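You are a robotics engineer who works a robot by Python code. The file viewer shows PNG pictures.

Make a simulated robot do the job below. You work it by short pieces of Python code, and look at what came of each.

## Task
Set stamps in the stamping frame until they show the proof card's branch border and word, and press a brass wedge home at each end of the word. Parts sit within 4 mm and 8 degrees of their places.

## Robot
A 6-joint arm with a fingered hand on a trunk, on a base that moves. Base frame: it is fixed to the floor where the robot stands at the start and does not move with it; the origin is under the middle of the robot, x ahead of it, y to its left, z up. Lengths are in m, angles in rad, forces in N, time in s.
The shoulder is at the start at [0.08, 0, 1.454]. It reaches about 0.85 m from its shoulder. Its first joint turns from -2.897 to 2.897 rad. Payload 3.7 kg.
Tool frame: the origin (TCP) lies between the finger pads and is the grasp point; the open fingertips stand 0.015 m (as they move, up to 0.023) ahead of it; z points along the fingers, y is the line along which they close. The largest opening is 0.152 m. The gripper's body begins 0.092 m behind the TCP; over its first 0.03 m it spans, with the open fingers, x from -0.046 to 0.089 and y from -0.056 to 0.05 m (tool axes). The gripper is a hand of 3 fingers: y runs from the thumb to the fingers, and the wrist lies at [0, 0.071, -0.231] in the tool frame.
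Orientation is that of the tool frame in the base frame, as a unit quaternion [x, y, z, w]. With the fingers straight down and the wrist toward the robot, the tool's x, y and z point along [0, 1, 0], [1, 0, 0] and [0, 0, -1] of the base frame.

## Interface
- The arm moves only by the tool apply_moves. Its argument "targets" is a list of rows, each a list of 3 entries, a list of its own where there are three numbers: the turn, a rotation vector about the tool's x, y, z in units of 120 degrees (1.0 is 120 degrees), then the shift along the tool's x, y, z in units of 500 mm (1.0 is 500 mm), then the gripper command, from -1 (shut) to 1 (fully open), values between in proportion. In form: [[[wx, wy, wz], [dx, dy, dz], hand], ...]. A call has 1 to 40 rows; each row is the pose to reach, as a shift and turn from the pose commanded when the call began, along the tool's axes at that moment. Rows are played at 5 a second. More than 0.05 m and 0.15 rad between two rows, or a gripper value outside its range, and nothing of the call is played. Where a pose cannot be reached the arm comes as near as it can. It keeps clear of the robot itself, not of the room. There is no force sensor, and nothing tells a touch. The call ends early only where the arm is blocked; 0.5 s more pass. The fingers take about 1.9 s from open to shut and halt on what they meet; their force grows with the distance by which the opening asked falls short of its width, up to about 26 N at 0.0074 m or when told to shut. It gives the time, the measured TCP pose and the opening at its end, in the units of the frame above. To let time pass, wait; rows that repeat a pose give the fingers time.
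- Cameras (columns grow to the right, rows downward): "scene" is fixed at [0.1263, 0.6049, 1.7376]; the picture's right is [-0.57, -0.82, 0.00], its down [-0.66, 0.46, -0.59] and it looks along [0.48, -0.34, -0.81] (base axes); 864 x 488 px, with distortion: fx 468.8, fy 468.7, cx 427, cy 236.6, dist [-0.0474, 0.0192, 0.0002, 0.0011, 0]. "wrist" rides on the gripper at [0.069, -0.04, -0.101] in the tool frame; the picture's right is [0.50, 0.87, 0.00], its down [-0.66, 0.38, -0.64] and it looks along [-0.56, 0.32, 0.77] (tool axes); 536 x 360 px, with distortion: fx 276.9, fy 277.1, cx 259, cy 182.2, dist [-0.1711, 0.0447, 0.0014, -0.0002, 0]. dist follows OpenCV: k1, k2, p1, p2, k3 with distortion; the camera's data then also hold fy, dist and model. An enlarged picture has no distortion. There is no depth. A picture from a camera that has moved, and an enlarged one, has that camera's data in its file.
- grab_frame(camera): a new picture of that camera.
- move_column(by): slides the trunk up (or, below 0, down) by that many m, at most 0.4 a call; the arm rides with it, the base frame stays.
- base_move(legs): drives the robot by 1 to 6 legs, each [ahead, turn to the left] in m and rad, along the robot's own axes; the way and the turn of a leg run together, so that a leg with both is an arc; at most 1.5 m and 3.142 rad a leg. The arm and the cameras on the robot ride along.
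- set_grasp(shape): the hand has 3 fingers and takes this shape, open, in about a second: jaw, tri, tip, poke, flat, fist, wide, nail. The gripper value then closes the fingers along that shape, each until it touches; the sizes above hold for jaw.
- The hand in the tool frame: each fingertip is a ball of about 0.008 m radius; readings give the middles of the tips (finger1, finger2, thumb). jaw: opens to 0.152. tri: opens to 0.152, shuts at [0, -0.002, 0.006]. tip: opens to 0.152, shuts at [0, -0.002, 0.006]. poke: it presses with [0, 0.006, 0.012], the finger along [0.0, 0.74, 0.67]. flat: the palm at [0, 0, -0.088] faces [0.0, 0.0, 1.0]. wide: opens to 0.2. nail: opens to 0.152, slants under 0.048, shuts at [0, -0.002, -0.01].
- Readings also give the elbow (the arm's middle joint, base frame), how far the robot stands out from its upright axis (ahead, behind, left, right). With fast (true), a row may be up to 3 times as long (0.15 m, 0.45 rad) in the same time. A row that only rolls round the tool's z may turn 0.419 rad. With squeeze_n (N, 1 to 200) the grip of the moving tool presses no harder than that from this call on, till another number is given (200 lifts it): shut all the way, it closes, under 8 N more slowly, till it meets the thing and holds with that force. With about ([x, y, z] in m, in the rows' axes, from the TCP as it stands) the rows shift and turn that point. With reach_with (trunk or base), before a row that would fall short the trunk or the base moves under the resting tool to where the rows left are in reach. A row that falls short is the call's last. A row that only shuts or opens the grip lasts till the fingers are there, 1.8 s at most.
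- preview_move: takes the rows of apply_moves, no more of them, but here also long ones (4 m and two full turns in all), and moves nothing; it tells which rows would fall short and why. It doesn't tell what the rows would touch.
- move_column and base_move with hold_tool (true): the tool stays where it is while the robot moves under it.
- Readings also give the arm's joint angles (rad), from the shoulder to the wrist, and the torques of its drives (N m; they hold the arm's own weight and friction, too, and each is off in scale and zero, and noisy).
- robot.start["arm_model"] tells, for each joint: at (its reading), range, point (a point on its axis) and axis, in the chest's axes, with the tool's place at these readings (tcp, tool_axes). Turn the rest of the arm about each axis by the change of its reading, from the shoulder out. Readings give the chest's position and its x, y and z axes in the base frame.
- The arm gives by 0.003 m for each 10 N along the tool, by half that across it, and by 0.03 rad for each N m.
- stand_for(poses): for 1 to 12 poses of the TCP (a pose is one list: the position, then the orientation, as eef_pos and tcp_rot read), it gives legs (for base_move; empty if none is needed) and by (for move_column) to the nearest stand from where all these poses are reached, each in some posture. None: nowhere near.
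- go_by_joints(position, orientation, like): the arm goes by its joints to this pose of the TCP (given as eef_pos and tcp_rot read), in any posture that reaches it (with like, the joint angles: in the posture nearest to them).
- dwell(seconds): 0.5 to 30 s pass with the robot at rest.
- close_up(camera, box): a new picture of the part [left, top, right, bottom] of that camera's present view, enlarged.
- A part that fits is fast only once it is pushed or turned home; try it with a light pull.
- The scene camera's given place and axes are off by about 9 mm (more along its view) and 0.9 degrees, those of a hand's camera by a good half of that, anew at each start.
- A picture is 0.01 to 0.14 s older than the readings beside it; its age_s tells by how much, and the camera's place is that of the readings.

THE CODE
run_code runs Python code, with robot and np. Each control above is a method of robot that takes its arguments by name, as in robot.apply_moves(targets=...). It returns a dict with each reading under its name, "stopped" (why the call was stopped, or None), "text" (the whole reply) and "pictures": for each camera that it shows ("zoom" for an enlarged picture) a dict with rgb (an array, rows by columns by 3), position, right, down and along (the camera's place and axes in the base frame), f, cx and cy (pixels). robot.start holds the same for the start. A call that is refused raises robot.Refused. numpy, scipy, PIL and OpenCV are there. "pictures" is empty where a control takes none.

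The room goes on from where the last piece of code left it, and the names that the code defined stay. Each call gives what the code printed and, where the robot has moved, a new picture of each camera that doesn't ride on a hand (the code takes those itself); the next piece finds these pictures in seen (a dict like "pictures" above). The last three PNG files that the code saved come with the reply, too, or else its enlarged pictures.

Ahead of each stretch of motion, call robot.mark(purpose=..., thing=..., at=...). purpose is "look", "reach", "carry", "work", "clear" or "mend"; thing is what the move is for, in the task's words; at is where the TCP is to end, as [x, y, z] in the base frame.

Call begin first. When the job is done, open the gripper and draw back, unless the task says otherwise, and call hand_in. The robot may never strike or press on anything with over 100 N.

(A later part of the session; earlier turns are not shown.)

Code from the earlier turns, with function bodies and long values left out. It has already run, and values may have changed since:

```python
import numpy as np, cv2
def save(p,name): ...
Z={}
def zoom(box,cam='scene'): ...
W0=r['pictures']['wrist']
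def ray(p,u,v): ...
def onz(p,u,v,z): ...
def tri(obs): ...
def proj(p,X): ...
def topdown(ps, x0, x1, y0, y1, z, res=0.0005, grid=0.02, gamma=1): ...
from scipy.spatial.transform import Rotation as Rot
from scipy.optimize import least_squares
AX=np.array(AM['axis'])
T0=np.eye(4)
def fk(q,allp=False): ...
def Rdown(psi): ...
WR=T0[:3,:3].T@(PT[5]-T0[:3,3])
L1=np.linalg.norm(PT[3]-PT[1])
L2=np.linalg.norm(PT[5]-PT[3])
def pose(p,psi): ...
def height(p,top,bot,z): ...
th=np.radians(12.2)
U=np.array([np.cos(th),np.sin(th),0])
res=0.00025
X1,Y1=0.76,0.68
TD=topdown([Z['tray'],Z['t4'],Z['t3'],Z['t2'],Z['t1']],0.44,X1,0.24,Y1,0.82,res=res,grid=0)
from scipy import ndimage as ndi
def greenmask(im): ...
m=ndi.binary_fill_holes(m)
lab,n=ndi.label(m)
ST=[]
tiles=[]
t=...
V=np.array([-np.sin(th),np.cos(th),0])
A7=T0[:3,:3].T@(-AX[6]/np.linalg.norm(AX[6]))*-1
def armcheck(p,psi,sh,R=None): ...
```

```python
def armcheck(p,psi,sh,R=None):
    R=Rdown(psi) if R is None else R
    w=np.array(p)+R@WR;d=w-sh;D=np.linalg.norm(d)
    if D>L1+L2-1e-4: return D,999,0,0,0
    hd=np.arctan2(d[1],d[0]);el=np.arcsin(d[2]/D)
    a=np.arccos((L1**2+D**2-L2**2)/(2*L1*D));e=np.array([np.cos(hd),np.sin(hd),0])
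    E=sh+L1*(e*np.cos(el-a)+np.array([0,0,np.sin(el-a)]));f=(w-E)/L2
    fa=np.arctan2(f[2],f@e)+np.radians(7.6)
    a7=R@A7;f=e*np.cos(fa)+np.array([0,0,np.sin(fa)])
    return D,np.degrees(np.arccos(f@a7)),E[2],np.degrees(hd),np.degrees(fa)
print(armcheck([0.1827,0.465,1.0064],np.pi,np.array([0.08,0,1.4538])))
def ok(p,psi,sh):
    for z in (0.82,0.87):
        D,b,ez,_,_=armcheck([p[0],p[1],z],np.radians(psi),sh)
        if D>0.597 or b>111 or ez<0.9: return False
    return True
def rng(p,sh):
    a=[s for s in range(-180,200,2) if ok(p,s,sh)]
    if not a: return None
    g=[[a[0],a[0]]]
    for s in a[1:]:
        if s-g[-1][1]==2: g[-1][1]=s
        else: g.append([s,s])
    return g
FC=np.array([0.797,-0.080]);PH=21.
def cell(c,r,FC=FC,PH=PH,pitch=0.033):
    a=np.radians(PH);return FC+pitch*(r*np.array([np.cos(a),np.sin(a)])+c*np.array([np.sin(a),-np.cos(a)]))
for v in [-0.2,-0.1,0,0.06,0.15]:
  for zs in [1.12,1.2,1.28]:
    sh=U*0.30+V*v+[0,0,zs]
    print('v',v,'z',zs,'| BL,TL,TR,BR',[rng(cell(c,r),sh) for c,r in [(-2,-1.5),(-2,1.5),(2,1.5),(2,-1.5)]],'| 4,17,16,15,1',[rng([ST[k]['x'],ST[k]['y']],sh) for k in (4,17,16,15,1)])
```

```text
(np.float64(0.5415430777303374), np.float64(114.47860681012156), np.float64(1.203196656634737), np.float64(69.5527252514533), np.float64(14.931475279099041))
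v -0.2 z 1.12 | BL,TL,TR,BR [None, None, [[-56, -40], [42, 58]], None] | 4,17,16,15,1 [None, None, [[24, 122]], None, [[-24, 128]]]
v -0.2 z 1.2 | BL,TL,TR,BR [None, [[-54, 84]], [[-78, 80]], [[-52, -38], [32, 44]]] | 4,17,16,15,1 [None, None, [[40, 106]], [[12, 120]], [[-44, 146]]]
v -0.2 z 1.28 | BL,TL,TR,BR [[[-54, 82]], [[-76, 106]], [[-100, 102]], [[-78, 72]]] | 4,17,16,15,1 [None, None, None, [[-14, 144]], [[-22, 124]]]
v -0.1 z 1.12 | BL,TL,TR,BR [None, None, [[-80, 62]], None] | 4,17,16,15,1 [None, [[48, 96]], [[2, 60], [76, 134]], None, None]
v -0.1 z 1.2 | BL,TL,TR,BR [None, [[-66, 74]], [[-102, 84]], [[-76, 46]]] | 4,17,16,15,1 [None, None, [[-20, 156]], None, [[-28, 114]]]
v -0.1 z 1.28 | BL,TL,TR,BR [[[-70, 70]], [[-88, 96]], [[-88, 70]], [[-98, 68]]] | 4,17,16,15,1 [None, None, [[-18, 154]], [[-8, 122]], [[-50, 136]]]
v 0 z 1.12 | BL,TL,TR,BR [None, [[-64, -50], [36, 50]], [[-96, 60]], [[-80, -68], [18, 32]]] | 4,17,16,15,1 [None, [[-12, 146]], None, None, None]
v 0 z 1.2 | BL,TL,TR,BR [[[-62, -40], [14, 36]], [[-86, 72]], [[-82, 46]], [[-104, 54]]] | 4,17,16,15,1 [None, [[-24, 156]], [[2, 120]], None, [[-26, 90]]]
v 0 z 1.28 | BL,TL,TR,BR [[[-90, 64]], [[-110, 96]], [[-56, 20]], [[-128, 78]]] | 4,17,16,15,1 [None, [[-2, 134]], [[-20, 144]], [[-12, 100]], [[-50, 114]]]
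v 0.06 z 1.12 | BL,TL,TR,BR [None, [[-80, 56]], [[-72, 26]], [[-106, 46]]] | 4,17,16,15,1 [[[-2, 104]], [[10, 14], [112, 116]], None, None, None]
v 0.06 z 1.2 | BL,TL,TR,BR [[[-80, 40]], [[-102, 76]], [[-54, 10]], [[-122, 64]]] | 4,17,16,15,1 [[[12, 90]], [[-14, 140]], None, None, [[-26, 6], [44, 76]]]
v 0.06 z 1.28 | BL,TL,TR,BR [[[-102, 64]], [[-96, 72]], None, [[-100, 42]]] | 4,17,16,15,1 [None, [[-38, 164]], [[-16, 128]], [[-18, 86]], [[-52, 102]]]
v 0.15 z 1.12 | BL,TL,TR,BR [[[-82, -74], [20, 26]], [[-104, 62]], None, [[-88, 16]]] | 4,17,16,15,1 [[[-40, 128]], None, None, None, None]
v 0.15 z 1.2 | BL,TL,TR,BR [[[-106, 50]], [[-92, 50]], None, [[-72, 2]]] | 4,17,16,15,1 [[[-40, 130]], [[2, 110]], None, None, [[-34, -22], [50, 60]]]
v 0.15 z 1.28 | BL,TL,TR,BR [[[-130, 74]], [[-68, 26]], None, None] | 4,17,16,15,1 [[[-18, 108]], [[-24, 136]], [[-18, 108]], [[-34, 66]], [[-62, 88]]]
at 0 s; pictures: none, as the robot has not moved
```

```python
ZS=np.arange(1.10,1.481,0.02)
def zr(p,psi,v,u=0.30):
    a=[z for z in ZS if ok(p,psi,U*u+V*v+[0,0,z])]
    return (round(a[0],2),round(a[-1],2)) if a else None
cells={'BL':(-2,-1.5),'B1':(-1,-1.5),'B2':(0,-1.5),'B3':(1,-1.5),'BR':(2,-1.5),'L1':(-2,-.5),'L2':(-2,.5),'R1':(2,-.5),'R2':(2,.5),'TL':(-2,1.5),'T1':(-1,1.5),'T2':(0,1.5),'T3':(1,1.5),'TR':(2,1.5),'mid':(0,0)}
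def f(z): return '    -    ' if z is None else '%.2f-%.2f'%z
for v in [-0.2,-0.12,-0.05,0.02]:
    print('v',v)
    for n in ['BL','B1','B3','BR','TL','TR','mid']:
        print('  ',n,[f(zr(cell(*cells[n]),PH+k,v)) for k in (-180,-90,0,90,180)])
for v in [-0.12,-0.05,0.02,0.1]:
    print('v',v)
    for k,s in enumerate(ST):
        if k in (8,9): continue
        print('  ',k,' '.join('%4d:%s'%(s['ang']+j,f(zr([s['x'],s['y']],s['ang']+j,v))) for j in (-180,-90,0,90)))
```

```text
v -0.2
   BL ['    -    ', '1.34-1.48', '1.24-1.48', '1.40-1.46', '    -    ']
   B1 ['    -    ', '1.32-1.48', '1.24-1.48', '1.40-1.46', '    -    ']
   B3 ['    -    ', '1.28-1.48', '1.22-1.48', '1.42-1.42', '    -    ']
   BR ['    -    ', '1.26-1.46', '1.22-1.48', '    -    ', '    -    ']
   TL ['    -    ', '1.26-1.36', '1.18-1.46', '1.30-1.34', '    -    ']
   TR ['    -    ', '1.18-1.34', '1.14-1.42', '    -    ', '    -    ']
   mid ['    -    ', '1.26-1.44', '1.20-1.48', '1.36-1.38', '    -    ']
v -0.12
   BL ['    -    ', '1.30-1.48', '1.22-1.48', '1.42-1.44', '    -    ']
   B1 ['    -    ', '1.28-1.48', '1.22-1.48', '1.42-1.42', '    -    ']
   B3 ['    -    ', '1.22-1.46', '1.20-1.48', '    -    ', '    -    ']
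   BR ['    -    ', '1.20-1.46', '1.20-1.48', '    -    ', '    -    ']
   TL ['    -    ', '1.22-1.38', '1.18-1.44', '1.32-1.32', '    -    ']
   TR ['    -    ', '1.10-1.32', '1.12-1.38', '    -    ', '    -    ']
   mid ['    -    ', '1.22-1.42', '1.18-1.46', '    -    ', '    -    ']
v -0.05
   BL ['    -    ', '1.26-1.48', '1.22-1.48', '1.42-1.42', '    -    ']
   B1 ['    -    ', '1.24-1.48', '1.20-1.48', '    -    ', '    -    ']
   B3 ['    -    ', '1.18-1.44', '1.18-1.46', '    -    ', '    -    ']
   BR ['    -    ', '1.16-1.42', '1.16-1.44', '    -    ', '    -    ']
   TL ['    -    ', '1.18-1.38', '1.16-1.44', '    -    ', '    -    ']
   TR ['    -    ', '1.10-1.28', '1.10-1.32', '    -    ', '    -    ']
   mid ['    -    ', '1.18-1.42', '1.16-1.44', '    -    ', '    -    ']
v 0.02
   BL ['    -    ', '1.20-1.46', '1.20-1.48', '    -    ', '    -    ']
   B1 ['    -    ', '1.18-1.46', '1.18-1.46', '    -    ', '    -    ']
   B3 ['    -    ', '1.14-1.40', '1.14-1.40', '    -    ', '    -    ']
   BR ['    -    ', '1.12-1.38', '1.10-1.38', '    -    ', '    -    ']
   TL ['    -    ', '1.12-1.36', '1.14-1.40', '    -    ', '    -    ']
   TR ['    -    ', '1.10-1.22', '1.10-1.24', '    -    ', '    -    ']
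   mid ['    -    ', '1.12-1.38', '1.12-1.40', '    -    ', '    -    ']
v -0.12
   0 -113:    -      -23:1.10-1.24   66:1.10-1.34  156:    -    
   1 -143:    -      -53:1.28-1.30   36:1.16-1.44  126:1.24-1.34
   2 -155:    -      -65:    -       24:    -      114:    -    
   3 -133:    -      -43:    -       46:    -      136:    -    
   4 -171:    -      -81:    -        8:    -       98:    -    
   5 -117:    -      -27:1.10-1.12   62:1.10-1.32  152:    -    
   6 -160:    -      -70:    -       19:1.12-1.40  109:1.12-1.36
   7 -134:    -      -44:1.30-1.36   45:1.18-1.46  135:1.28-1.38
   10 -160:    -      -70:    -       19:1.12-1.38  109:1.12-1.38
   11 -165:    -      -75:    -       14:1.10-1.26  104:1.10-1.28
   12 -114:    -      -24:1.28-1.44   65:1.20-1.48  155:1.36-1.40
   13 -180:    -      -90:    -        0:    -       90:1.10-1.22
   14 -136:    -      -46:    -       43:1.16-1.44  133:1.18-1.38
   15 -167:    -      -77:    -       12:1.24-1.48  102:1.22-1.48
   16 -179:    -      -89:    -        0:1.10-1.28   90:1.10-1.36
   17 -168:    -      -78:    -       11:    -      101:    -    
   18 -157:    -      -67:    -       22:1.10-1.24  112:1.10-1.28
   19 -161:    -      -71:    -       18:1.14-1.40  108:1.16-1.42
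v -0.05
   0 -113:    -      -23:1.14-1.34   66:1.14-1.40  156:    -    
   1 -143:    -      -53:1.30-1.38   36:1.18-1.46  126:1.30-1.38
   2 -155:    -      -65:    -       24:1.10-1.26  114:1.10-1.12
   3 -133:    -      -43:    -       46:1.10-1.18  136:    -    
   4 -171:    -      -81:    -        8:    -       98:    -    
   5 -117:    -      -27:1.18-1.30   62:1.14-1.40  152:    -    
   6 -160:    -      -70:    -       19:1.18-1.44  109:1.20-1.40
   7 -134:    -      -44:1.32-1.42   45:1.20-1.48  135:1.34-1.42
   10 -160:    -      -70:    -       19:1.18-1.46  109:1.18-1.42
   11 -165:    -      -75:    -       14:1.10-1.36  104:1.10-1.36
   12 -114:    -      -24:1.30-1.48   65:1.22-1.48  155:1.42-1.44
   13 -180:    -      -90:    -        0:1.10-1.26   90:1.10-1.34
   14 -136:    -      -46:1.38-1.38   43:1.20-1.48  133:1.26-1.44
   15 -167:    -      -77:    -       12:1.24-1.48  102:1.26-1.48
   16 -179:    -      -89:    -        0:1.18-1.40   90:1.16-1.44
   17 -168:    -      -78:    -       11:1.10-1.18  101:1.10-1.26
   18 -157:    -      -67:    -       22:1.10-1.38  112:1.12-1.38
   19 -161:    -      -71:    -       18:1.20-1.48  108:1.20-1.48
v 0.02
   0 -113:    -      -23:1.18-1.40   66:1.16-1.44  156:    -    
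   1 -143:    -      -53:1.30-1.42   36:1.20-1.48  126:1.34-1.40
   2 -155:    -      -65:    -       24:1.10-1.34  114:1.10-1.26
   3 -133:    -      -43:    -       46:1.10-1.30  136:    -    
   4 -171:    -      -81:    -        8:    -       98:    -    
   5 -117:    -      -27:1.22-1.38   62:1.16-1.44  152:    -    
   6 -160:    -      -70:1.38-1.38   19:1.20-1.48  109:1.26-1.44
   7 -134:    -      -44:1.32-1.46   45:1.22-1.48  135:1.38-1.44
   10 -160:    -      -70:    -       19:1.20-1.48  109:1.24-1.46
   11 -165:    -      -75:    -       14:1.16-1.44  104:1.16-1.42
   12 -114:    -      -24:1.28-1.48   65:1.24-1.48  155:1.46-1.48
   13 -180:    -      -90:    -        0:1.14-1.38   90:1.14-1.42
   14 -136:    -      -46:1.40-1.46   43:1.22-1.48  133:1.32-1.48
   15 -167:    -      -77:1.48-1.48   12:1.26-1.48  102:1.30-1.48
   16 -179:    -      -89:    -        0:1.22-1.46   90:1.20-1.48
   17 -168:    -      -78:    -       11:1.10-1.34  101:1.10-1.36
   18 -157:    -      -67:    -       22:1.18-1.44  112:1.16-1.44
   19 -161:    -      -71:    -       18:1.22-1.48  108:1.24-1.48
v 0.1
   0 -113:    -      -23:1.18-1.44   66:1.18-1.46  156:    -    
   1 -143:    -      -53:1.28-1.46   36:1.22-1.48  126:1.40-1.42
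   2 -155:    -      -65:    -       24:1.14-1.40  114:1.18-1.32
   3 -133:    -      -43:1.18-1.24   46:1.12-1.38  136:1.20-1.22
   4 -171:    -      -81:    -        8:1.10-1.26   98:1.10-1.24
   5 -117:    -      -27:1.22-1.44   62:1.20-1.48  152:    -    
   6 -160:    -      -70:1.38-1.44   19:1.22-1.48  109:1.30-1.46
   7 -134:    -      -44:1.30-1.48   45:1.24-1.48  135:1.44-1.46
   10 -160:    -      -70:1.42-1.46   19:1.24-1.48  109:1.30-1.48
   11 -165:    -      -75:    -       14:1.20-1.48  104:1.22-1.46
   12 -114:    -      -24:1.26-1.48   65:1.24-1.48  155:    -    
   13 -180:    -      -90:    -        0:1.20-1.46   90:1.18-1.46
   14 -136:    -      -46:1.38-1.48   43:1.24-1.48  133:1.38-1.48
   15 -167:    -      -77:1.46-1.48   12:1.26-1.48  102:1.36-1.48
   16 -179:    -      -89:    -        0:1.24-1.48   90:1.22-1.48
   17 -168:    -      -78:    -       11:1.16-1.44  101:1.16-1.44
   18 -157:    -      -67:    -       22:1.22-1.48  112:1.24-1.48
   19 -161:    -      -71:1.48-1.48   18:1.24-1.48  108:1.28-1.48
at 0 s; pictures: none, as the robot has not moved
```

```python
def ok(p,psi,sh):
    for z in (0.82,0.855):
        D,b,ez,_,_=armcheck([p[0],p[1],z],np.radians(psi),sh)
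        if D>0.598 or b>112.5 or ez<0.9: return False
    return True
ZS=np.arange(1.08,1.481,0.01)
wrap=lambda a:(a+180)%360-180
kind={0:('berry',156.8),1:('leaf',126.9),2:('E',114.8),3:('corner',226.8),4:('berry',188.7),5:('twig',242.3),6:('O',20.),7:('N',135.5),10:('berry',-70.7),11:('corner',14.9),12:('berry',-24.8),13:('corner',90.),14:('leaf',43.4),15:('twig',12.6),16:('twig',0.6),17:('twig',11.1),18:('corner',22.1),19:('L',-71.3)}
want={'TL':('corner',0),'TR':('corner',-90),'BR':('corner',180),'BL':('corner',90),'T1':('twig',-90),'T3':('twig',-90),'T2':('berry',-90),'B1':('twig',90),'B3':('twig',90),'B2':('berry',90),'L1':('leaf',0),'L2':('berry',0),'R2':('leaf',180),'R1':('berry',180),'N':('N',0),'O':('O',0),'E':('E',0),'L':('L',0)}
cells.update(N=(-0.8,0),O=(-0.27,0),E=(0.27,0),L=(0.8,0))
for v in [0.05,0.08]:
  print('v',v)
  for cn,(kd,a) in want.items():
    out=[]
    for pl in (0,-90):
        zp=zr(cell(*cells[cn]),PH+pl,v,0.313)
        if zp is None: continue
        o=[]
        for k,(k2,g) in kind.items():
            if k2!=kd: continue
            pk=wrap(pl-a+g);z=zr([ST[k]['x'],ST[k]['y']],pk,v,0.313)
            if z: o.append('%d@%d %s'%(k,pk,f(z)))
        out.append('[%s %s] %s'%('far' if pl==0 else 'right',f(zp),'; '.join(o)))
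    print('  ',cn,' || '.join(out))
Z['n']=zoom([385,258,415,282]);Z['w1']=zoom([295,345,325,372]);Z['w2']=zoom([405,302,435,327])
save(np.vstack([Z[n]['rgb'][::2,::2] for n in ('n','w1','w2')]),'small.png')
```

```text
v 0.05
   TL [far 1.13-1.40] 11@14 1.19-1.48; 13@90 1.17-1.45; 18@22 1.19-1.48 || [right 1.10-1.37] 3@136 1.12-1.20; 13@0 1.15-1.42
   TR [far 1.08-1.23] 3@-43 1.13-1.18; 11@104 1.17-1.46; 18@112 1.19-1.48 || [right 1.08-1.22] 11@14 1.19-1.48; 13@90 1.17-1.45; 18@22 1.19-1.48
   BR [far 1.08-1.36] 3@46 1.09-1.37 || [right 1.10-1.37] 3@-43 1.13-1.18; 11@104 1.17-1.46; 18@112 1.19-1.48
   BL [far 1.19-1.48] 3@136 1.12-1.20; 13@0 1.15-1.42 || [right 1.18-1.48] 3@46 1.09-1.37
   T1 [far 1.10-1.37] 5@-27 1.20-1.42; 15@102 1.30-1.48; 16@90 1.21-1.48; 17@101 1.14-1.42 || [right 1.08-1.35] 15@12 1.25-1.48; 16@0 1.21-1.48; 17@11 1.12-1.39
   T3 [far 1.08-1.29] 5@-27 1.20-1.42; 15@102 1.30-1.48; 16@90 1.21-1.48; 17@101 1.14-1.42 || [right 1.08-1.27] 15@12 1.25-1.48; 16@0 1.21-1.48; 17@11 1.12-1.39
   T2 [far 1.08-1.34] 10@19 1.22-1.48; 12@65 1.24-1.48 || [right 1.08-1.31] 10@-70 1.40-1.44; 12@-24 1.26-1.48
   B1 [far 1.17-1.46] 5@152 1.33-1.36; 15@-77 1.46-1.48 || [right 1.17-1.46] 5@62 1.18-1.48; 16@-179 1.41-1.42
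   B3 [far 1.12-1.40] 5@152 1.33-1.36; 15@-77 1.46-1.48 || [right 1.13-1.41] 5@62 1.18-1.48; 16@-179 1.41-1.42
   B2 [far 1.15-1.43] 0@66 1.18-1.46; 4@98 1.08-1.19 || [right 1.15-1.43] 0@-23 1.16-1.44; 4@8 1.08-1.20; 10@109 1.24-1.48; 12@155 1.45-1.48
   L1 [far 1.17-1.46] 1@126 1.35-1.43; 14@43 1.23-1.48 || [right 1.16-1.45] 1@36 1.21-1.48; 14@-46 1.37-1.48
   L2 [far 1.15-1.43] 10@-70 1.40-1.44; 12@-24 1.26-1.48 || [right 1.13-1.41] 0@66 1.18-1.46; 4@98 1.08-1.19
   R2 [far 1.08-1.28] 1@-53 1.27-1.46 || [right 1.08-1.29] 14@133 1.32-1.48
   R1 [far 1.08-1.32] 0@-23 1.16-1.44; 4@8 1.08-1.20; 10@109 1.24-1.48; 12@155 1.45-1.48 || [right 1.08-1.34] 10@19 1.22-1.48; 12@65 1.24-1.48
   N [far 1.14-1.42] 7@135 1.38-1.47 || [right 1.13-1.40] 7@45 1.23-1.48
   O [far 1.12-1.40] 6@20 1.21-1.48 || [right 1.11-1.39] 6@-70 1.37-1.42
   E [far 1.11-1.38] 2@114 1.10-1.32 || [right 1.10-1.38] 2@24 1.12-1.40
   L [far 1.09-1.36] 19@-71 1.46-1.47 || [right 1.08-1.36] 19@-161 1.47-1.47
v 0.08
   TL [far 1.11-1.38] 11@14 1.20-1.48; 13@90 1.18-1.47; 18@22 1.21-1.48 || [right 1.08-1.36] 3@136 1.17-1.24; 13@0 1.17-1.45
   TR [far 1.08-1.14] 3@-43 1.16-1.25; 11@104 1.19-1.47; 18@112 1.20-1.48 || [right 1.08-1.15] 11@14 1.20-1.48; 13@90 1.18-1.47; 18@22 1.21-1.48
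   BR [far 1.08-1.32] 3@46 1.12-1.39 || [right 1.08-1.34] 3@-43 1.16-1.25; 11@104 1.19-1.47; 18@112 1.20-1.48
   BL [far 1.18-1.47] 3@136 1.17-1.24; 13@0 1.17-1.45 || [right 1.18-1.46] 3@46 1.12-1.39
   T1 [far 1.08-1.35] 5@-27 1.21-1.45; 15@102 1.32-1.48; 16@90 1.22-1.48; 17@101 1.16-1.44 || [right 1.08-1.33] 15@12 1.25-1.48; 16@0 1.22-1.48; 17@11 1.15-1.43
   T3 [far 1.08-1.24] 5@-27 1.21-1.45; 15@102 1.32-1.48; 16@90 1.22-1.48; 17@101 1.16-1.44 || [right 1.08-1.23] 15@12 1.25-1.48; 16@0 1.22-1.48; 17@11 1.15-1.43
   T2 [far 1.08-1.30] 10@19 1.23-1.48; 12@65 1.24-1.48 || [right 1.08-1.29] 10@-70 1.40-1.46; 12@-24 1.25-1.48
   B1 [far 1.16-1.44] 5@152 1.36-1.38; 15@-77 1.45-1.48 || [right 1.16-1.44] 5@62 1.19-1.48; 16@-179 1.43-1.44
   B3 [far 1.09-1.37] 5@152 1.36-1.38; 15@-77 1.45-1.48 || [right 1.11-1.38] 5@62 1.19-1.48; 16@-179 1.43-1.44
   B2 [far 1.13-1.41] 0@66 1.18-1.47; 4@98 1.08-1.25 || [right 1.14-1.41] 0@-23 1.17-1.46; 4@8 1.08-1.26; 10@109 1.26-1.48; 12@155 1.46-1.48
   L1 [far 1.16-1.44] 1@126 1.36-1.43; 14@43 1.24-1.48 || [right 1.15-1.43] 1@36 1.21-1.48; 14@-46 1.37-1.48
   L2 [far 1.14-1.41] 10@-70 1.40-1.46; 12@-24 1.25-1.48 || [right 1.12-1.40] 0@66 1.18-1.47; 4@98 1.08-1.25
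   R2 [far 1.08-1.23] 1@-53 1.26-1.47 || [right 1.08-1.24] 14@133 1.34-1.48
   R1 [far 1.08-1.28] 0@-23 1.17-1.46; 4@8 1.08-1.26; 10@109 1.26-1.48; 12@155 1.46-1.48 || [right 1.08-1.30] 10@19 1.23-1.48; 12@65 1.24-1.48
   N [far 1.12-1.39] 7@135 1.40-1.47 || [right 1.11-1.39] 7@45 1.23-1.48
   O [far 1.10-1.37] 6@20 1.22-1.48 || [right 1.10-1.37] 6@-70 1.36-1.44
   E [far 1.08-1.35] 2@114 1.14-1.34 || [right 1.08-1.35] 2@24 1.14-1.42
   L [far 1.08-1.33] 19@-71 1.46-1.48 || [right 1.08-1.33] 19@-161 1.48-1.48
at 0 s; pictures: small.png
```

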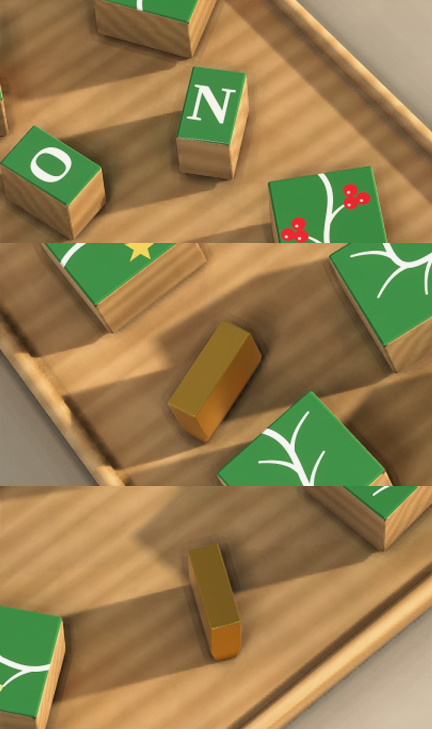

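```python
kind[7]=('N',-44.5)
def circ(P):
    A=np.c_[2*P[:,:2],np.ones(len(P))];s=np.linalg.lstsq(A,(P[:,:2]**2).sum(1),rcond=None)[0];return s[:2],np.sqrt(s[2]+s[0]**2+s[1]**2)
for z in [0.25,0.28,0.3,0.32]:
    print('top',z,circ(np.array([onz(Z['wb'],u,v,z) for u,v in [(135,118),(170,83),(235,66),(300,80),(360,120),(405,180),(419,240),(405,295),(360,329),(300,340),(240,325),(200,298)]])))
for z in [0.02,0.06,0.1]:
    P=np.array([onz(Z['wb'],u,v,z) for u,v in [(215,61),(262,48),(320,58),(375,92),(412,140),(427,200),(422,240)]]);print('skirt',z,circ(P),np.linalg.norm(P[:,:2],axis=1))
# floor line of the shelf front in the wrist picture
for z in [0,0.07]:
    print(z,[onz(Z['ws'],u,v,z)@U for u,v in [(201,116),(197,92),(215,60),(240,5)]])
```

```text
top 0.25 (array([ 0.0011, -0.0007]), np.float64(0.26428736302007466))
top 0.28 (array([0.0061, 0.018 ]), np.float64(0.2550325236473626))
top 0.3 (array([0.0094, 0.0305]), np.float64(0.24886263073222148))
top 0.32 (array([0.0127, 0.043 ]), np.float64(0.24269273781708028))
skirt 0.02 (array([-0.0094, -0.0316]), np.float64(0.28206636924585227)) [0.2722 0.2613 0.2528 0.2499 0.252  0.2583 0.2721]
skirt 0.06 (array([-0.0038, -0.0107]), np.float64(0.271683876589338)) [0.2685 0.2645 0.2616 0.261  0.2615 0.2614 0.2681]
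skirt 0.1 (array([0.0018, 0.0101]), np.float64(0.26130138393282365)) [0.2662 0.2687 0.2707 0.2722 0.2713 0.2656 0.2655]
0 [np.float64(0.5494694098292807), np.float64(0.5136445768710063), np.float64(0.5259740665994841), np.float64(0.531436382583057)]
0.07 [np.float64(0.5307264741180343), np.float64(0.4971676014986767), np.float64(0.5087172373543855), np.float64(0.5138340558057907)]
at 0 s; pictures: none, as the robot has not moved
```

```python
LOG=[]
def show(r):
    print('t',r['clock'],'stopped',r['stopped'],'pos',r['eef_pos'],'psi %.2f'%psi_of(r),'w',r['grip_width'],'chest',r['chest position'],'base',r['robot x, y, heading'])
    print('  tips',r['fingertips'],'q',r['joint angles'])
def Rof(r): return Rot.from_quat(r['tcp_rot']).as_matrix()
def psi_of(r):
    y=-Rof(r)[:,1];return np.degrees(np.arctan2(y[1],y[0]))
robot.mark(purpose='reach',thing='stamps in the tray',at=[0.5525,0.539,0.823])
cur=robot.base_move(legs=[[0.2375,0.593]]);show(cur);print(cur['text'])
r=robot.grab_frame(camera='wrist');print(r.keys());W1=r['pictures']['wrist'];save(W1,'w.png')
```

```text
t 2.2 stopped None pos [0.1191, 0.5539, 1.0065] psi -146.36 w 0.1521 chest [0.2229, 0.0652, 1.4543] base [0.2234, 0.0668, 0.588]
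  tips [[0.0737, 0.0422, 0.006], [-0.0737, 0.0413, 0.0055], [-0.0002, -0.0846, 0.0063]] q [-1.213, 0.649, 0.0, 1.182, 0.723, -1.998, 1.468]
clock: 2.2
eef_pos: [0.1191, 0.5539, 1.0065]
tcp_rot: [0.472, 0.881, 0.0, 0.0]
grip_width: 0.1521
shape: jaw
fingertips: [[0.0737, 0.0422, 0.006], [-0.0737, 0.0413, 0.0055], [-0.0002, -0.0846, 0.0063]]
joint angles: [-1.213, 0.649, 0.0, 1.182, 0.723, -1.998, 1.468]
joint torques: [0.77, 10.37, -0.93, 4.48, 0.17, -0.01, 0.11]
elbow: [0.2356, 0.342, 1.2028]
trunk travel left (down, up): [-0.815, 0.025]
robot x, y, heading: [0.2234, 0.0668, 0.588]
stands out: [0.307, 0.268, 0.56, 0.304]
chest position: [0.2229, 0.0652, 1.4543]
chest axes: [[0.8341, 0.5517, 0.0011], [-0.5517, 0.8341, 0.0002], [-0.0008, -0.0008, 1.0]]
dict_keys(['stopped', 'text', 'taken', 'pictures'])
at 2 s; pictures: scene, w.png
```

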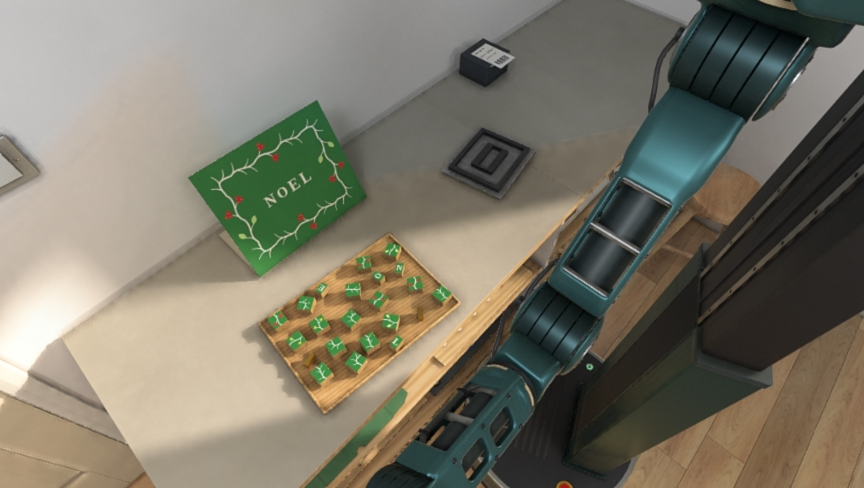

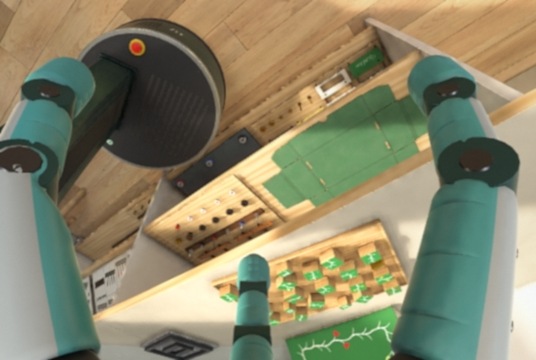

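```python
Z['w1a']=zoom([205,215,415,335],'wrist');Z['w1b']=zoom([130,315,230,360],'wrist');Z['w1c']=zoom([265,235,355,300],'wrist');Z['w1d']=zoom([320,240,410,305],'wrist')
Z['f1']=zoom([395,40,485,130],'wrist');Z['f2']=zoom([215,240,300,300],'wrist');Z['f3']=zoom([10,45,110,125],'wrist')
R_W0=robot.start;R_W1=cur
def prof(n,ramp=0.3):
    t=np.linspace(0,1,400);v=np.minimum(1,np.minimum(t,1-t)/ramp);v=0.5-0.5*np.cos(np.pi*v);s=np.cumsum(v);s=(s-s[0])/(s[-1]-s[0])
    return np.interp(np.arange(1,n+1)/n,t,s)
def nrows(d,a,vmax=0.046,wmax=0.142,ramp=0.25):
    return int(np.ceil(max(np.linalg.norm(d)/vmax,abs(np.radians(a))/wmax,0.7)/(1-ramp)))
def gv(w): return float(np.clip(2*w/0.152-1,-1,1))
def build(segs,grip,st=None):
    # segs: (first row, rows, dpos, dpsi deg); grip: value or list of (first row, rows, v0, v1)
    st=st or cur;p0=np.array(st['eef_pos']);R0=Rof(st);ps0=psi_of(st)
    N=max(s[0]+s[1] for s in segs);P=np.zeros((N,3));A=np.zeros(N)
    for s0,n,d,a in segs:
        w=np.r_[np.zeros(s0),prof(n,0.25),np.ones(N-s0-n)];P+=w[:,None]*np.array(d,float);A+=w*a
    if np.isscalar(grip): G=np.full(N,float(grip))
    else:
        G=np.full(N,float(grip[0][2]))
        for s0,n,v0,v1 in grip: G[s0:]=np.r_[np.linspace(v0,v1,n+1)[1:],np.full(N,v1)][:N-s0]
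    tilt=Rot.from_matrix(R0.T@Rdown(np.radians(ps0))).as_rotvec()
    rows=[];poses=[]
    for i in range(N):
        Rr=Rot.from_rotvec(tilt*min(1,(i+1)/min(N,3))*LEVEL)*Rot.from_rotvec([0,0,-np.radians(A[i])])
        rows.append([list(map(float,Rr.as_rotvec()/np.radians(120))),list(map(float,R0.T@P[i]/0.5)),float(G[i])]);poses.append((p0+P[i],ps0+A[i]))
    return rows,poses
LEVEL=1
def shoulder(st=None):
    st=st or cur;return np.array(st['chest position'])+0.08*np.array(st['chest axes'][0])
def check(poses,st=None):
    c=np.array([armcheck(p,np.radians(a),shoulder(st))[:3] for p,a in poses]);P=np.array([p for p,a in poses])
    print('rows',len(poses),'maxD %.3f maxbend %.1f minelbow %.3f'%(c[:,0].max(),c[:,1].max(),c[:,2].min()),'maxstep %.3f'%(np.linalg.norm(np.diff(P,axis=0),axis=1).max() if len(P)>1 else 0));return c
p0=np.array(cur['eef_pos']);tg=np.array([0.5525-0.0037,0.539,0.94]);da=0-(psi_of(cur)%360)
n=nrows(tg-p0,da)
rows,poses=build([(0,n,tg-p0,da)],[(0,n,1,gv(0.052))]);print(check(poses)[:,1])
print(robot.preview_move(targets=rows)['text'])
save(np.hstack([Z['f1']['rgb'],Z['f2']['rgb']]),'w.png');save(Z['w1a'],'w2.png')
```

```text
rows 36 maxD 0.548 maxbend 114.5 minelbow 1.132 maxstep 0.016
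[114.4793 114.3164 113.8944 113.1054 111.8627 110.1169 107.8784 105.23   102.3236  99.3218  96.2806  93.2297  90.2005  87.2275  84.3497  81.611
  79.0598  76.7476  74.7267  73.0469  71.7508  70.8698  70.4203  70.4011  70.7931  71.5603  72.6519  73.9879  75.4089  76.7354  77.8313  78.632
  79.1416  79.4097  79.5086  79.5218]
would fall short: row 21, 22, 23, 24, 25, 26, 27, 28 (row 21: joint 6 at its end (1 is at the shoulder); short by 0.003 m and 0.035 rad; another posture of the arm reaches the last pose; with reach_with the robot looks for a place from which the rows are in reach)
fingertips at the last pose, as now bent (base frame): [[0.507, 0.467, 0.934], [0.508, 0.613, 0.934], [0.634, 0.54, 0.934]]
at 2 s; pictures: scene, w.png, w2.png
```

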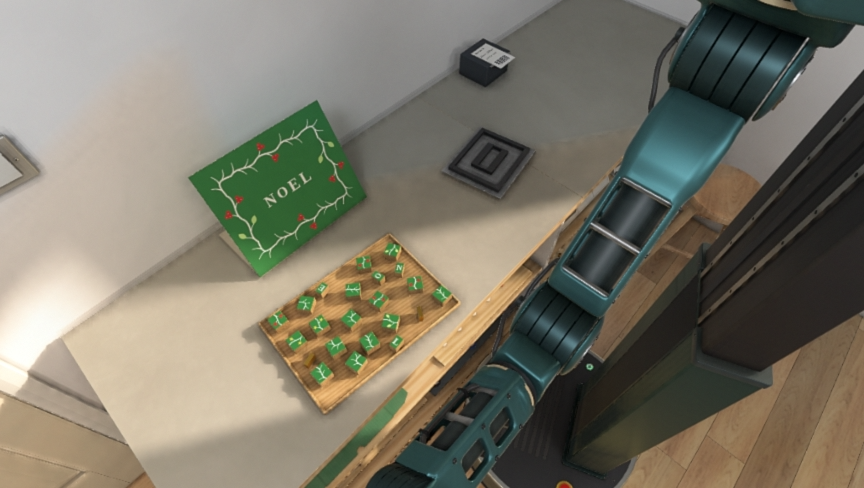

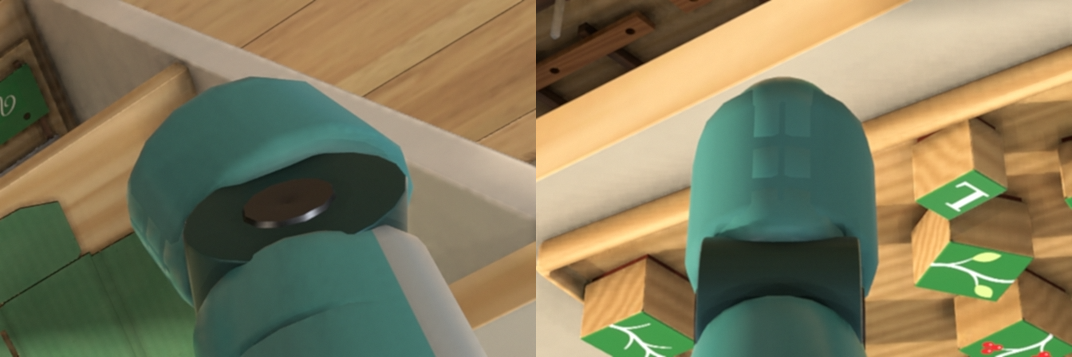

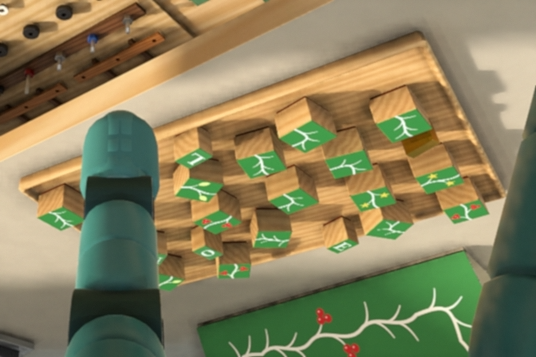

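```python
RT0=fk(np.zeros(6))[:3,:3];AL1=np.arctan2(0.0349,0.3413);AL2=-np.arctan2(0.0351,0.2617)
def ik(p,R,st=None,zc=None):
    st=st or cur;C=np.array(st['chest axes']).T;hb=np.arctan2(C[1,0],C[0,0]);sh=shoulder(st).copy()
    if zc is not None: sh[2]=zc
    d=np.array(p)+R@WR-sh;D=np.linalg.norm(d)
    if D>L1+L2-1e-5: return None,D
    hd=np.arctan2(d[1],d[0]);el=np.arcsin(d[2]/D)
    a=np.arccos((L1**2+D**2-L2**2)/(2*L1*D));b=np.arccos((L2**2+D**2-L1**2)/(2*L2*D))
    q2=np.pi/2+el-a-AL1;q23=np.pi/2+el+b-AL2
    M=Rot.from_euler('ZY',[hd,-q23]).as_matrix().T@R@RT0.T
    e=Rot.from_matrix(M).as_euler('ZYZ')
    return np.array([-(hd-hb),q2,q23-q2,-e[0],-e[1],-e[2]]),D
print(ik(cur['eef_pos'],Rof(cur)),cur['joint angles'])
for zc in (1.45,1.25):
  for ps in range(-120,241,20):
    q,D=ik([0.56,0.45,0.85],Rdown(np.radians(ps)),zc=zc);print(zc,ps,q,round(D,3))
```

```text
(array([-1.2134,  0.6504,  1.1795,  0.7224, -1.9993,  1.4648]), np.float64(0.5418962649869657)) [-1.213, 0.649, 0.0, 1.182, 0.723, -1.998, 1.468]
1.45 -120 None 0.626
1.45 -100 None 0.62
1.45 -80 None 0.61
1.45 -60 [-0.4571  0.6186  0.6488 -0.5946 -1.6454 -0.9817] 0.594
1.45 -40 [-0.4758  0.4951  0.8782 -0.684  -1.5377 -1.3012] 0.577
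1.45 -20 [-0.4766  0.3925  1.0531 -0.704  -1.3715 -1.613 ] 0.558
1.45 0 [-0.4562  0.3079  1.1871 -0.6435 -1.1784 -1.9448] 0.541
1.45 20 [-0.4141  0.2454  1.2802 -0.4822 -0.993  -2.3363] 0.528
1.45 40 [-0.3544  0.2107  1.3297 -0.202  -0.8667 -2.8239] 0.52
1.45 60 [-0.2873  0.2081  1.3334  0.1494 -0.8566  2.9084] 0.52
1.45 80 [-0.2257  0.2378  1.2912  0.4466 -0.9681  2.406 ] 0.526
1.45 100 [-0.1803  0.2962  1.205   0.6257 -1.1485  2.0012] 0.538
1.45 120 [-0.1563  0.3776  1.0774  0.7002 -1.3431  1.663 ] 0.555
1.45 140 [-0.1539  0.4774  0.9094  0.6918 -1.5156  1.3502] 0.574
1.45 160 [-0.17    0.5965  0.6913  0.6125 -1.6353  1.0334] 0.592
1.45 180 None 0.607
1.45 200 None 0.619
1.45 220 None 0.625
1.45 240 None 0.626
1.25 -120 [-0.336   0.7116  1.2459 -0.1723 -2.6454 -0.2491] 0.533
1.25 -100 [-0.383   0.6896  1.2892 -0.5163 -2.5689 -0.7821] 0.526
1.25 -80 [-0.4247  0.6473  1.3715 -0.7283 -2.4356 -1.2031] 0.514
1.25 -60 [-0.4571  0.5907  1.4796 -0.8211 -2.2732 -1.538 ] 0.495
1.25 -40 [-0.4758  0.5265  1.5993 -0.821  -2.1005 -1.8253] 0.474
1.25 -20 [-0.4766  0.4613  1.7172 -0.7451 -1.9313 -2.0941] 0.451
1.25 0 [-0.4562  0.4021  1.821  -0.6024 -1.7788 -2.365 ] 0.43
1.25 20 [-0.4141  0.356   1.8993 -0.4006 -1.6585 -2.6519] 0.413
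1.25 40 [-0.3544  0.3297  1.943  -0.1536 -1.5886 -2.9584] 0.403
1.25 60 [-0.2873  0.3276  1.9463  0.1128 -1.5834  3.0081] 0.403
1.25 80 [-0.2257  0.3502  1.9089  0.3648 -1.6441  2.699 ] 0.411
1.25 100 [-0.1803  0.3936  1.8356  0.5749 -1.7579  2.409 ] 0.427
1.25 120 [-0.1563  0.4512  1.7352  0.7274 -1.9066  2.1363] 0.447
1.25 140 [-0.1539  0.5159  1.6188  0.8142 -2.0743  1.8684] 0.47
1.25 160 [-0.17    0.5807  1.4985  0.8268 -2.2473  1.5855] 0.492
1.25 180 [-0.2004  0.639   1.3876  0.7498 -2.4124  1.2601] 0.511
1.25 200 [-0.2409  0.684   1.3001  0.5577 -2.5517  0.8545] 0.525
1.25 220 [-0.2874  0.7096  1.2498  0.2319 -2.6388  0.3377] 0.532
1.25 240 [-0.336   0.7116  1.2459 -0.1723 -2.6454 -0.2491] 0.533
at 2 s; pictures: none, as the robot has not moved
```

```python
def check(poses,st=None,zc=None,verbose=False):
    Q=[];Ds=[]
    for ps in poses:
        p,a=ps[0],ps[1];R=ps[2] if len(ps)>2 else Rdown(np.radians(a))
        q,D=ik(p,R,st,zc);Ds.append(D);Q.append(q if q is not None else np.full(6,np.nan))
    Q=np.array(Q);P=np.array([p[0] for p in poses])
    print('rows',len(poses),'maxD %.3f'%max(Ds),'qmin',np.round(np.nanmin(Q,0),2),'qmax',np.round(np.nanmax(Q,0),2),'maxdq %.2f'%(np.nanmax(abs(np.diff(Q,axis=0))) if len(Q)>1 else 0))
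    if verbose: print(Q)
    return Q
for tg,a in [([0.57,0.545,0.91],125),([0.56,0.53,0.91],120),([0.68,0.545,0.86],136.8),([0.68,0.545,0.823],136.8),(list(cell(-2,-1.5))+[0.86],21)]:
    for zc in (1.454,1.22,1.19): print(tg,a,zc,ik(tg,Rdown(np.radians(a)),zc=zc))
tg=np.array([0.56,0.535,0.915]);da=122-(psi_of(cur)%360);n=nrows(tg-p0,da)
rows,poses=build([(0,n,tg-p0,da)],[(0,n,1,gv(0.052))]);check(poses)
print(robot.preview_move(targets=rows)['text'])
```

```text
[0.57, 0.545, 0.91] 125 1.454 (array([-0.2823,  0.6762,  0.763 ,  0.7002, -1.3062,  1.6828]), np.float64(0.5864582623435581))
[0.57, 0.545, 0.91] 125 1.22 (array([-0.2823,  0.7961,  1.4418,  0.7248, -1.9245,  2.1973]), np.float64(0.5019608457711008))
[0.57, 0.545, 0.91] 125 1.19 (array([-0.2823,  0.8464,  1.4645,  0.7444, -1.9787,  2.2501]), np.float64(0.4980901968283425))
[0.56, 0.53, 0.91] 120 1.454 (array([-0.2818,  0.5619,  0.9776,  0.6734, -1.329 ,  1.8175]), np.float64(0.5664928695869798))
[0.56, 0.53, 0.91] 120 1.22 (array([-0.2818,  0.735 ,  1.5748,  0.7051, -1.9354,  2.301 ]), np.float64(0.478482568657526))
[0.56, 0.53, 0.91] 120 1.19 (array([-0.2818,  0.7888,  1.5967,  0.7257, -1.9925,  2.3547]), np.float64(0.4744204063890614))
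[0.68, 0.545, 0.86] 136.8 1.454 (None, np.float64(0.6908870653418521))
[0.68, 0.545, 0.86] 136.8 1.22 (array([-0.1353,  1.134 ,  0.5066,  0.6998, -1.687 ,  1.5414]), np.float64(0.6016280697182352))
[0.68, 0.545, 0.86] 136.8 1.19 (array([-0.1353,  1.1325,  0.6238,  0.7119, -1.775 ,  1.6173]), np.float64(0.595890499808604))
[0.68, 0.545, 0.823] 136.8 1.454 (None, np.float64(0.711051320993493))
[0.68, 0.545, 0.823] 136.8 1.22 (None, np.float64(0.6106630644658352))
[0.68, 0.545, 0.823] 136.8 1.19 (array([-0.1353,  1.1407,  0.4652,  0.6975, -1.6604,  1.5189]), np.float64(0.6031737160984909))
[np.float64(0.7271354842183987), np.float64(-0.03612290535367705), 0.86] 21 1.454 (array([ 1.0151,  0.3529,  1.1402,  0.563 , -1.0392,  2.1667]), np.float64(0.5471046351409397))
[np.float64(0.7271354842183987), np.float64(-0.03612290535367705), 0.86] 21 1.22 (array([ 1.0151,  0.4992,  1.8252,  0.4884, -1.7689,  2.5806]), np.float64(0.4288996141393857))
[np.float64(0.7271354842183987), np.float64(-0.03612290535367705), 0.86] 21 1.19 (array([ 1.0151,  0.5533,  1.8631,  0.4991, -1.85  ,  2.6255]), np.float64(0.4208135364958832))
rows 16 maxD 0.569 qmin [-1.21  0.43  0.95  0.68 -2.    1.47] qmax [-0.29  0.65  1.41  0.74 -1.35  1.79] maxdq 0.10
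every row is in reach
fingertips at the last pose, as now bent (base frame): [[0.645, 0.539, 0.909], [0.521, 0.462, 0.909], [0.517, 0.607, 0.909]]
at 2 s; pictures: scene
```

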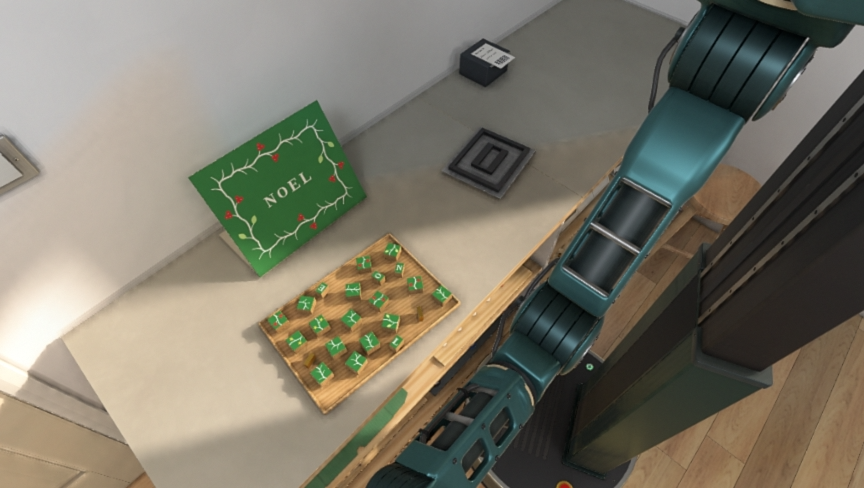

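```python
def run(rows,**kw):
    global cur
    r=robot.apply_moves(targets=rows,**kw);cur=r;LOG.append({k:v for k,v in r.items() if k!='pictures'});show(r);return r
def wrist_set(boxes):
    out=[robot.grab_frame(camera='wrist')['pictures']['wrist']]
    for b in boxes: out.append(zoom(b,'wrist'))
    return out
TILES=[[x,y,x+180,y+120] for y in (0,80,160,240) for x in (0,118,237,356)]
robot.mark(purpose='reach',thing='corner stamp',at=[0.679,0.545,0.823])
tg=np.array([0.56,0.535,0.90]);da=120-(psi_of(cur)%360);n=nrows(tg-p0,da)
rows,poses=build([(0,n,tg-p0,da)],[(0,n,1,gv(0.052))]);check(poses)
run(rows);print(cur['text'])
VA=wrist_set(TILES);R_A=cur;save(cv2.resize(VA[0]['rgb'],None,fx=2,fy=2,interpolation=cv2.INTER_CUBIC),'w.png')
save(zoom([200,220,480,420]),'s.png')
```

```text
rows 16 maxD 0.575 qmin [-1.21  0.42  0.89  0.68 -2.    1.47] qmax [-0.29  0.65  1.39  0.74 -1.28  1.78] maxdq 0.10
t 5.9 stopped None pos [0.5608, 0.5367, 0.9005] psi 119.80 w 0.0516 chest [0.2242, 0.0683, 1.4537] base [0.2233, 0.0668, 0.588]
  tips [[0.0266, 0.0162, 0.0054], [-0.028, 0.0163, 0.0052], [-0.0005, -0.0311, 0.004]] q [-0.288, 0.583, 0.0, 0.904, 0.681, -1.283, 1.796]
clock: 5.9
eef_pos: [0.5608, 0.5367, 0.9005]
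tcp_rot: [0.966, 0.257, -0.001, 0.0]
grip_width: 0.0516
shape: jaw
fingertips: [[0.0266, 0.0162, 0.0054], [-0.028, 0.0163, 0.0052], [-0.0005, -0.0311, 0.004]]
joint angles: [-0.288, 0.583, 0.0, 0.904, 0.681, -1.283, 1.796]
joint torques: [0.61, 9.56, -1.16, 4.72, 0.19, 0.12, 0.13]
elbow: [0.4288, 0.2785, 1.1907]
joints allow a turn about the tool's z of: [0.873, -0.524]
trunk travel left (down, up): [-0.815, 0.025]
robot x, y, heading: [0.2233, 0.0668, 0.588]
stands out: [0.638, 0.268, 0.304, 0.304]
chest position: [0.2242, 0.0683, 1.4537]
chest axes: [[0.834, 0.5518, -0.0001], [-0.5518, 0.834, -0.0001], [0.0, 0.0001, 1.0]]
at 6 s; pictures: scene, w.png, s.png
```

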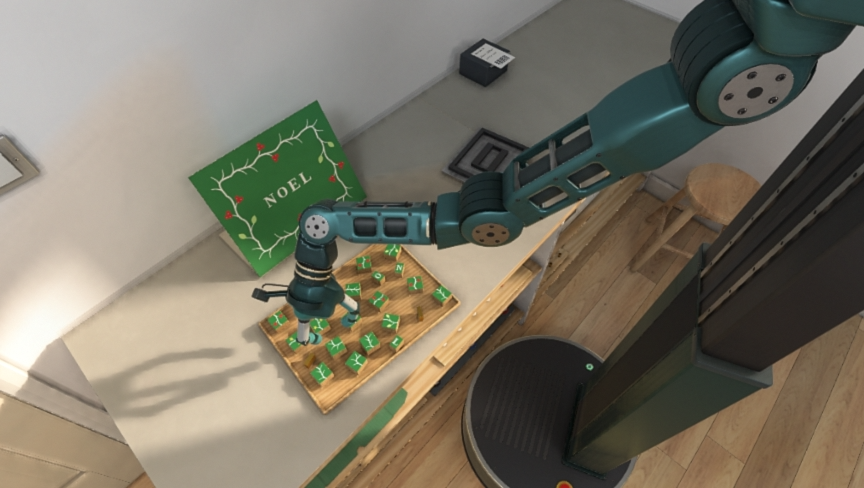

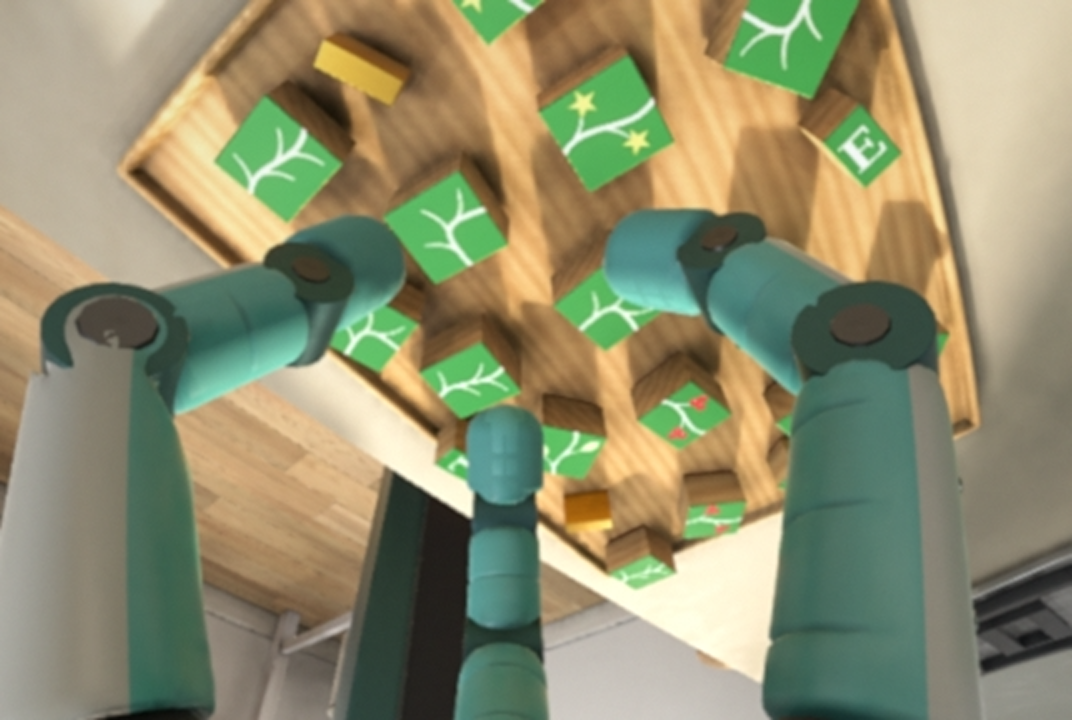

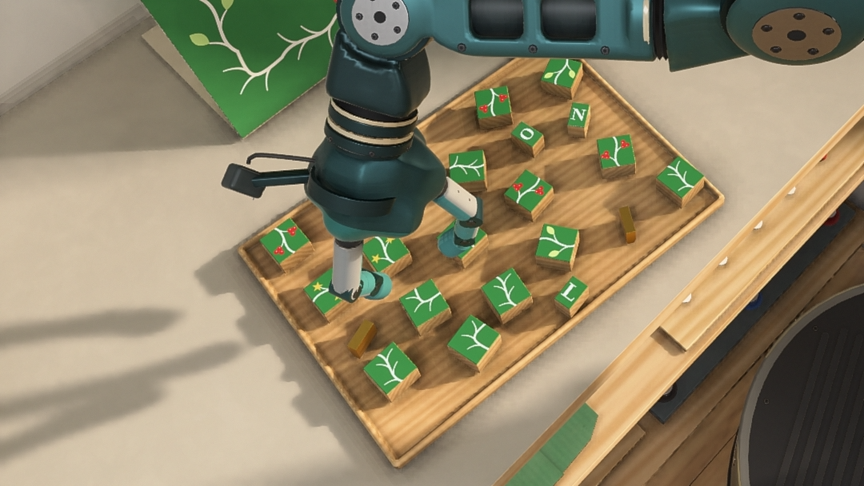

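```python
HS=zoom([270,290,390,360]);save(HS,'s.png')
HW=zoom([130,80,410,270],'wrist');save(cv2.resize(HW['rgb'],None,fx=2,fy=2,interpolation=cv2.INTER_CUBIC),'w.png')
def to_tool(p,st):
    R=Rof(st);t=np.array(st['eef_pos']);q=dict(p)
    q['position']=R.T@(np.array(p['position'])-t)
    for k in ('right','down','along'): q[k]=R.T@np.array(p[k])
    return q
for p,s in [(W0,R_W0),(W1,R_W1),(VA[0],R_A)]:
    q=to_tool(p,s);print(q['position'],q['right'],q['down'],q['along'])
print(repr(VA[0]['position']),repr(cur['eef_pos']),repr(cur['tcp_rot']))
print(proj(to_tool(HW,R_A),np.array(cur['fingertips']))*2)
print(proj(to_tool(HS,R_A),np.array(cur['fingertips'])))
```

```text
[ 0.0697 -0.039  -0.0995] [ 0.4991  0.8666 -0.0038] [-0.6644  0.3798 -0.6437] [-0.5564  0.3238  0.7652]
[ 0.0713 -0.0389 -0.1017] [ 0.4977  0.8673 -0.0007] [-0.6636  0.3801 -0.6443] [-0.5586  0.321   0.7648]
[ 0.0689 -0.039  -0.1014] [0.4986 0.8668 0.0003] [-0.6627  0.3814 -0.6444] [-0.5587  0.3212  0.7647]
array([0.6014, 0.6048, 1.0018]) [0.5608, 0.5367, 0.9005] [0.966, 0.257, -0.001, 0.0]
[[700.737  231.334 ]
 [488.17   491.0407]
 [270.5862 236.398 ]]
[[372.5834 170.1578]
 [535.0561 243.2092]
 [361.4675 344.3254]]
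at 6 s; pictures: s.png, w.png
```

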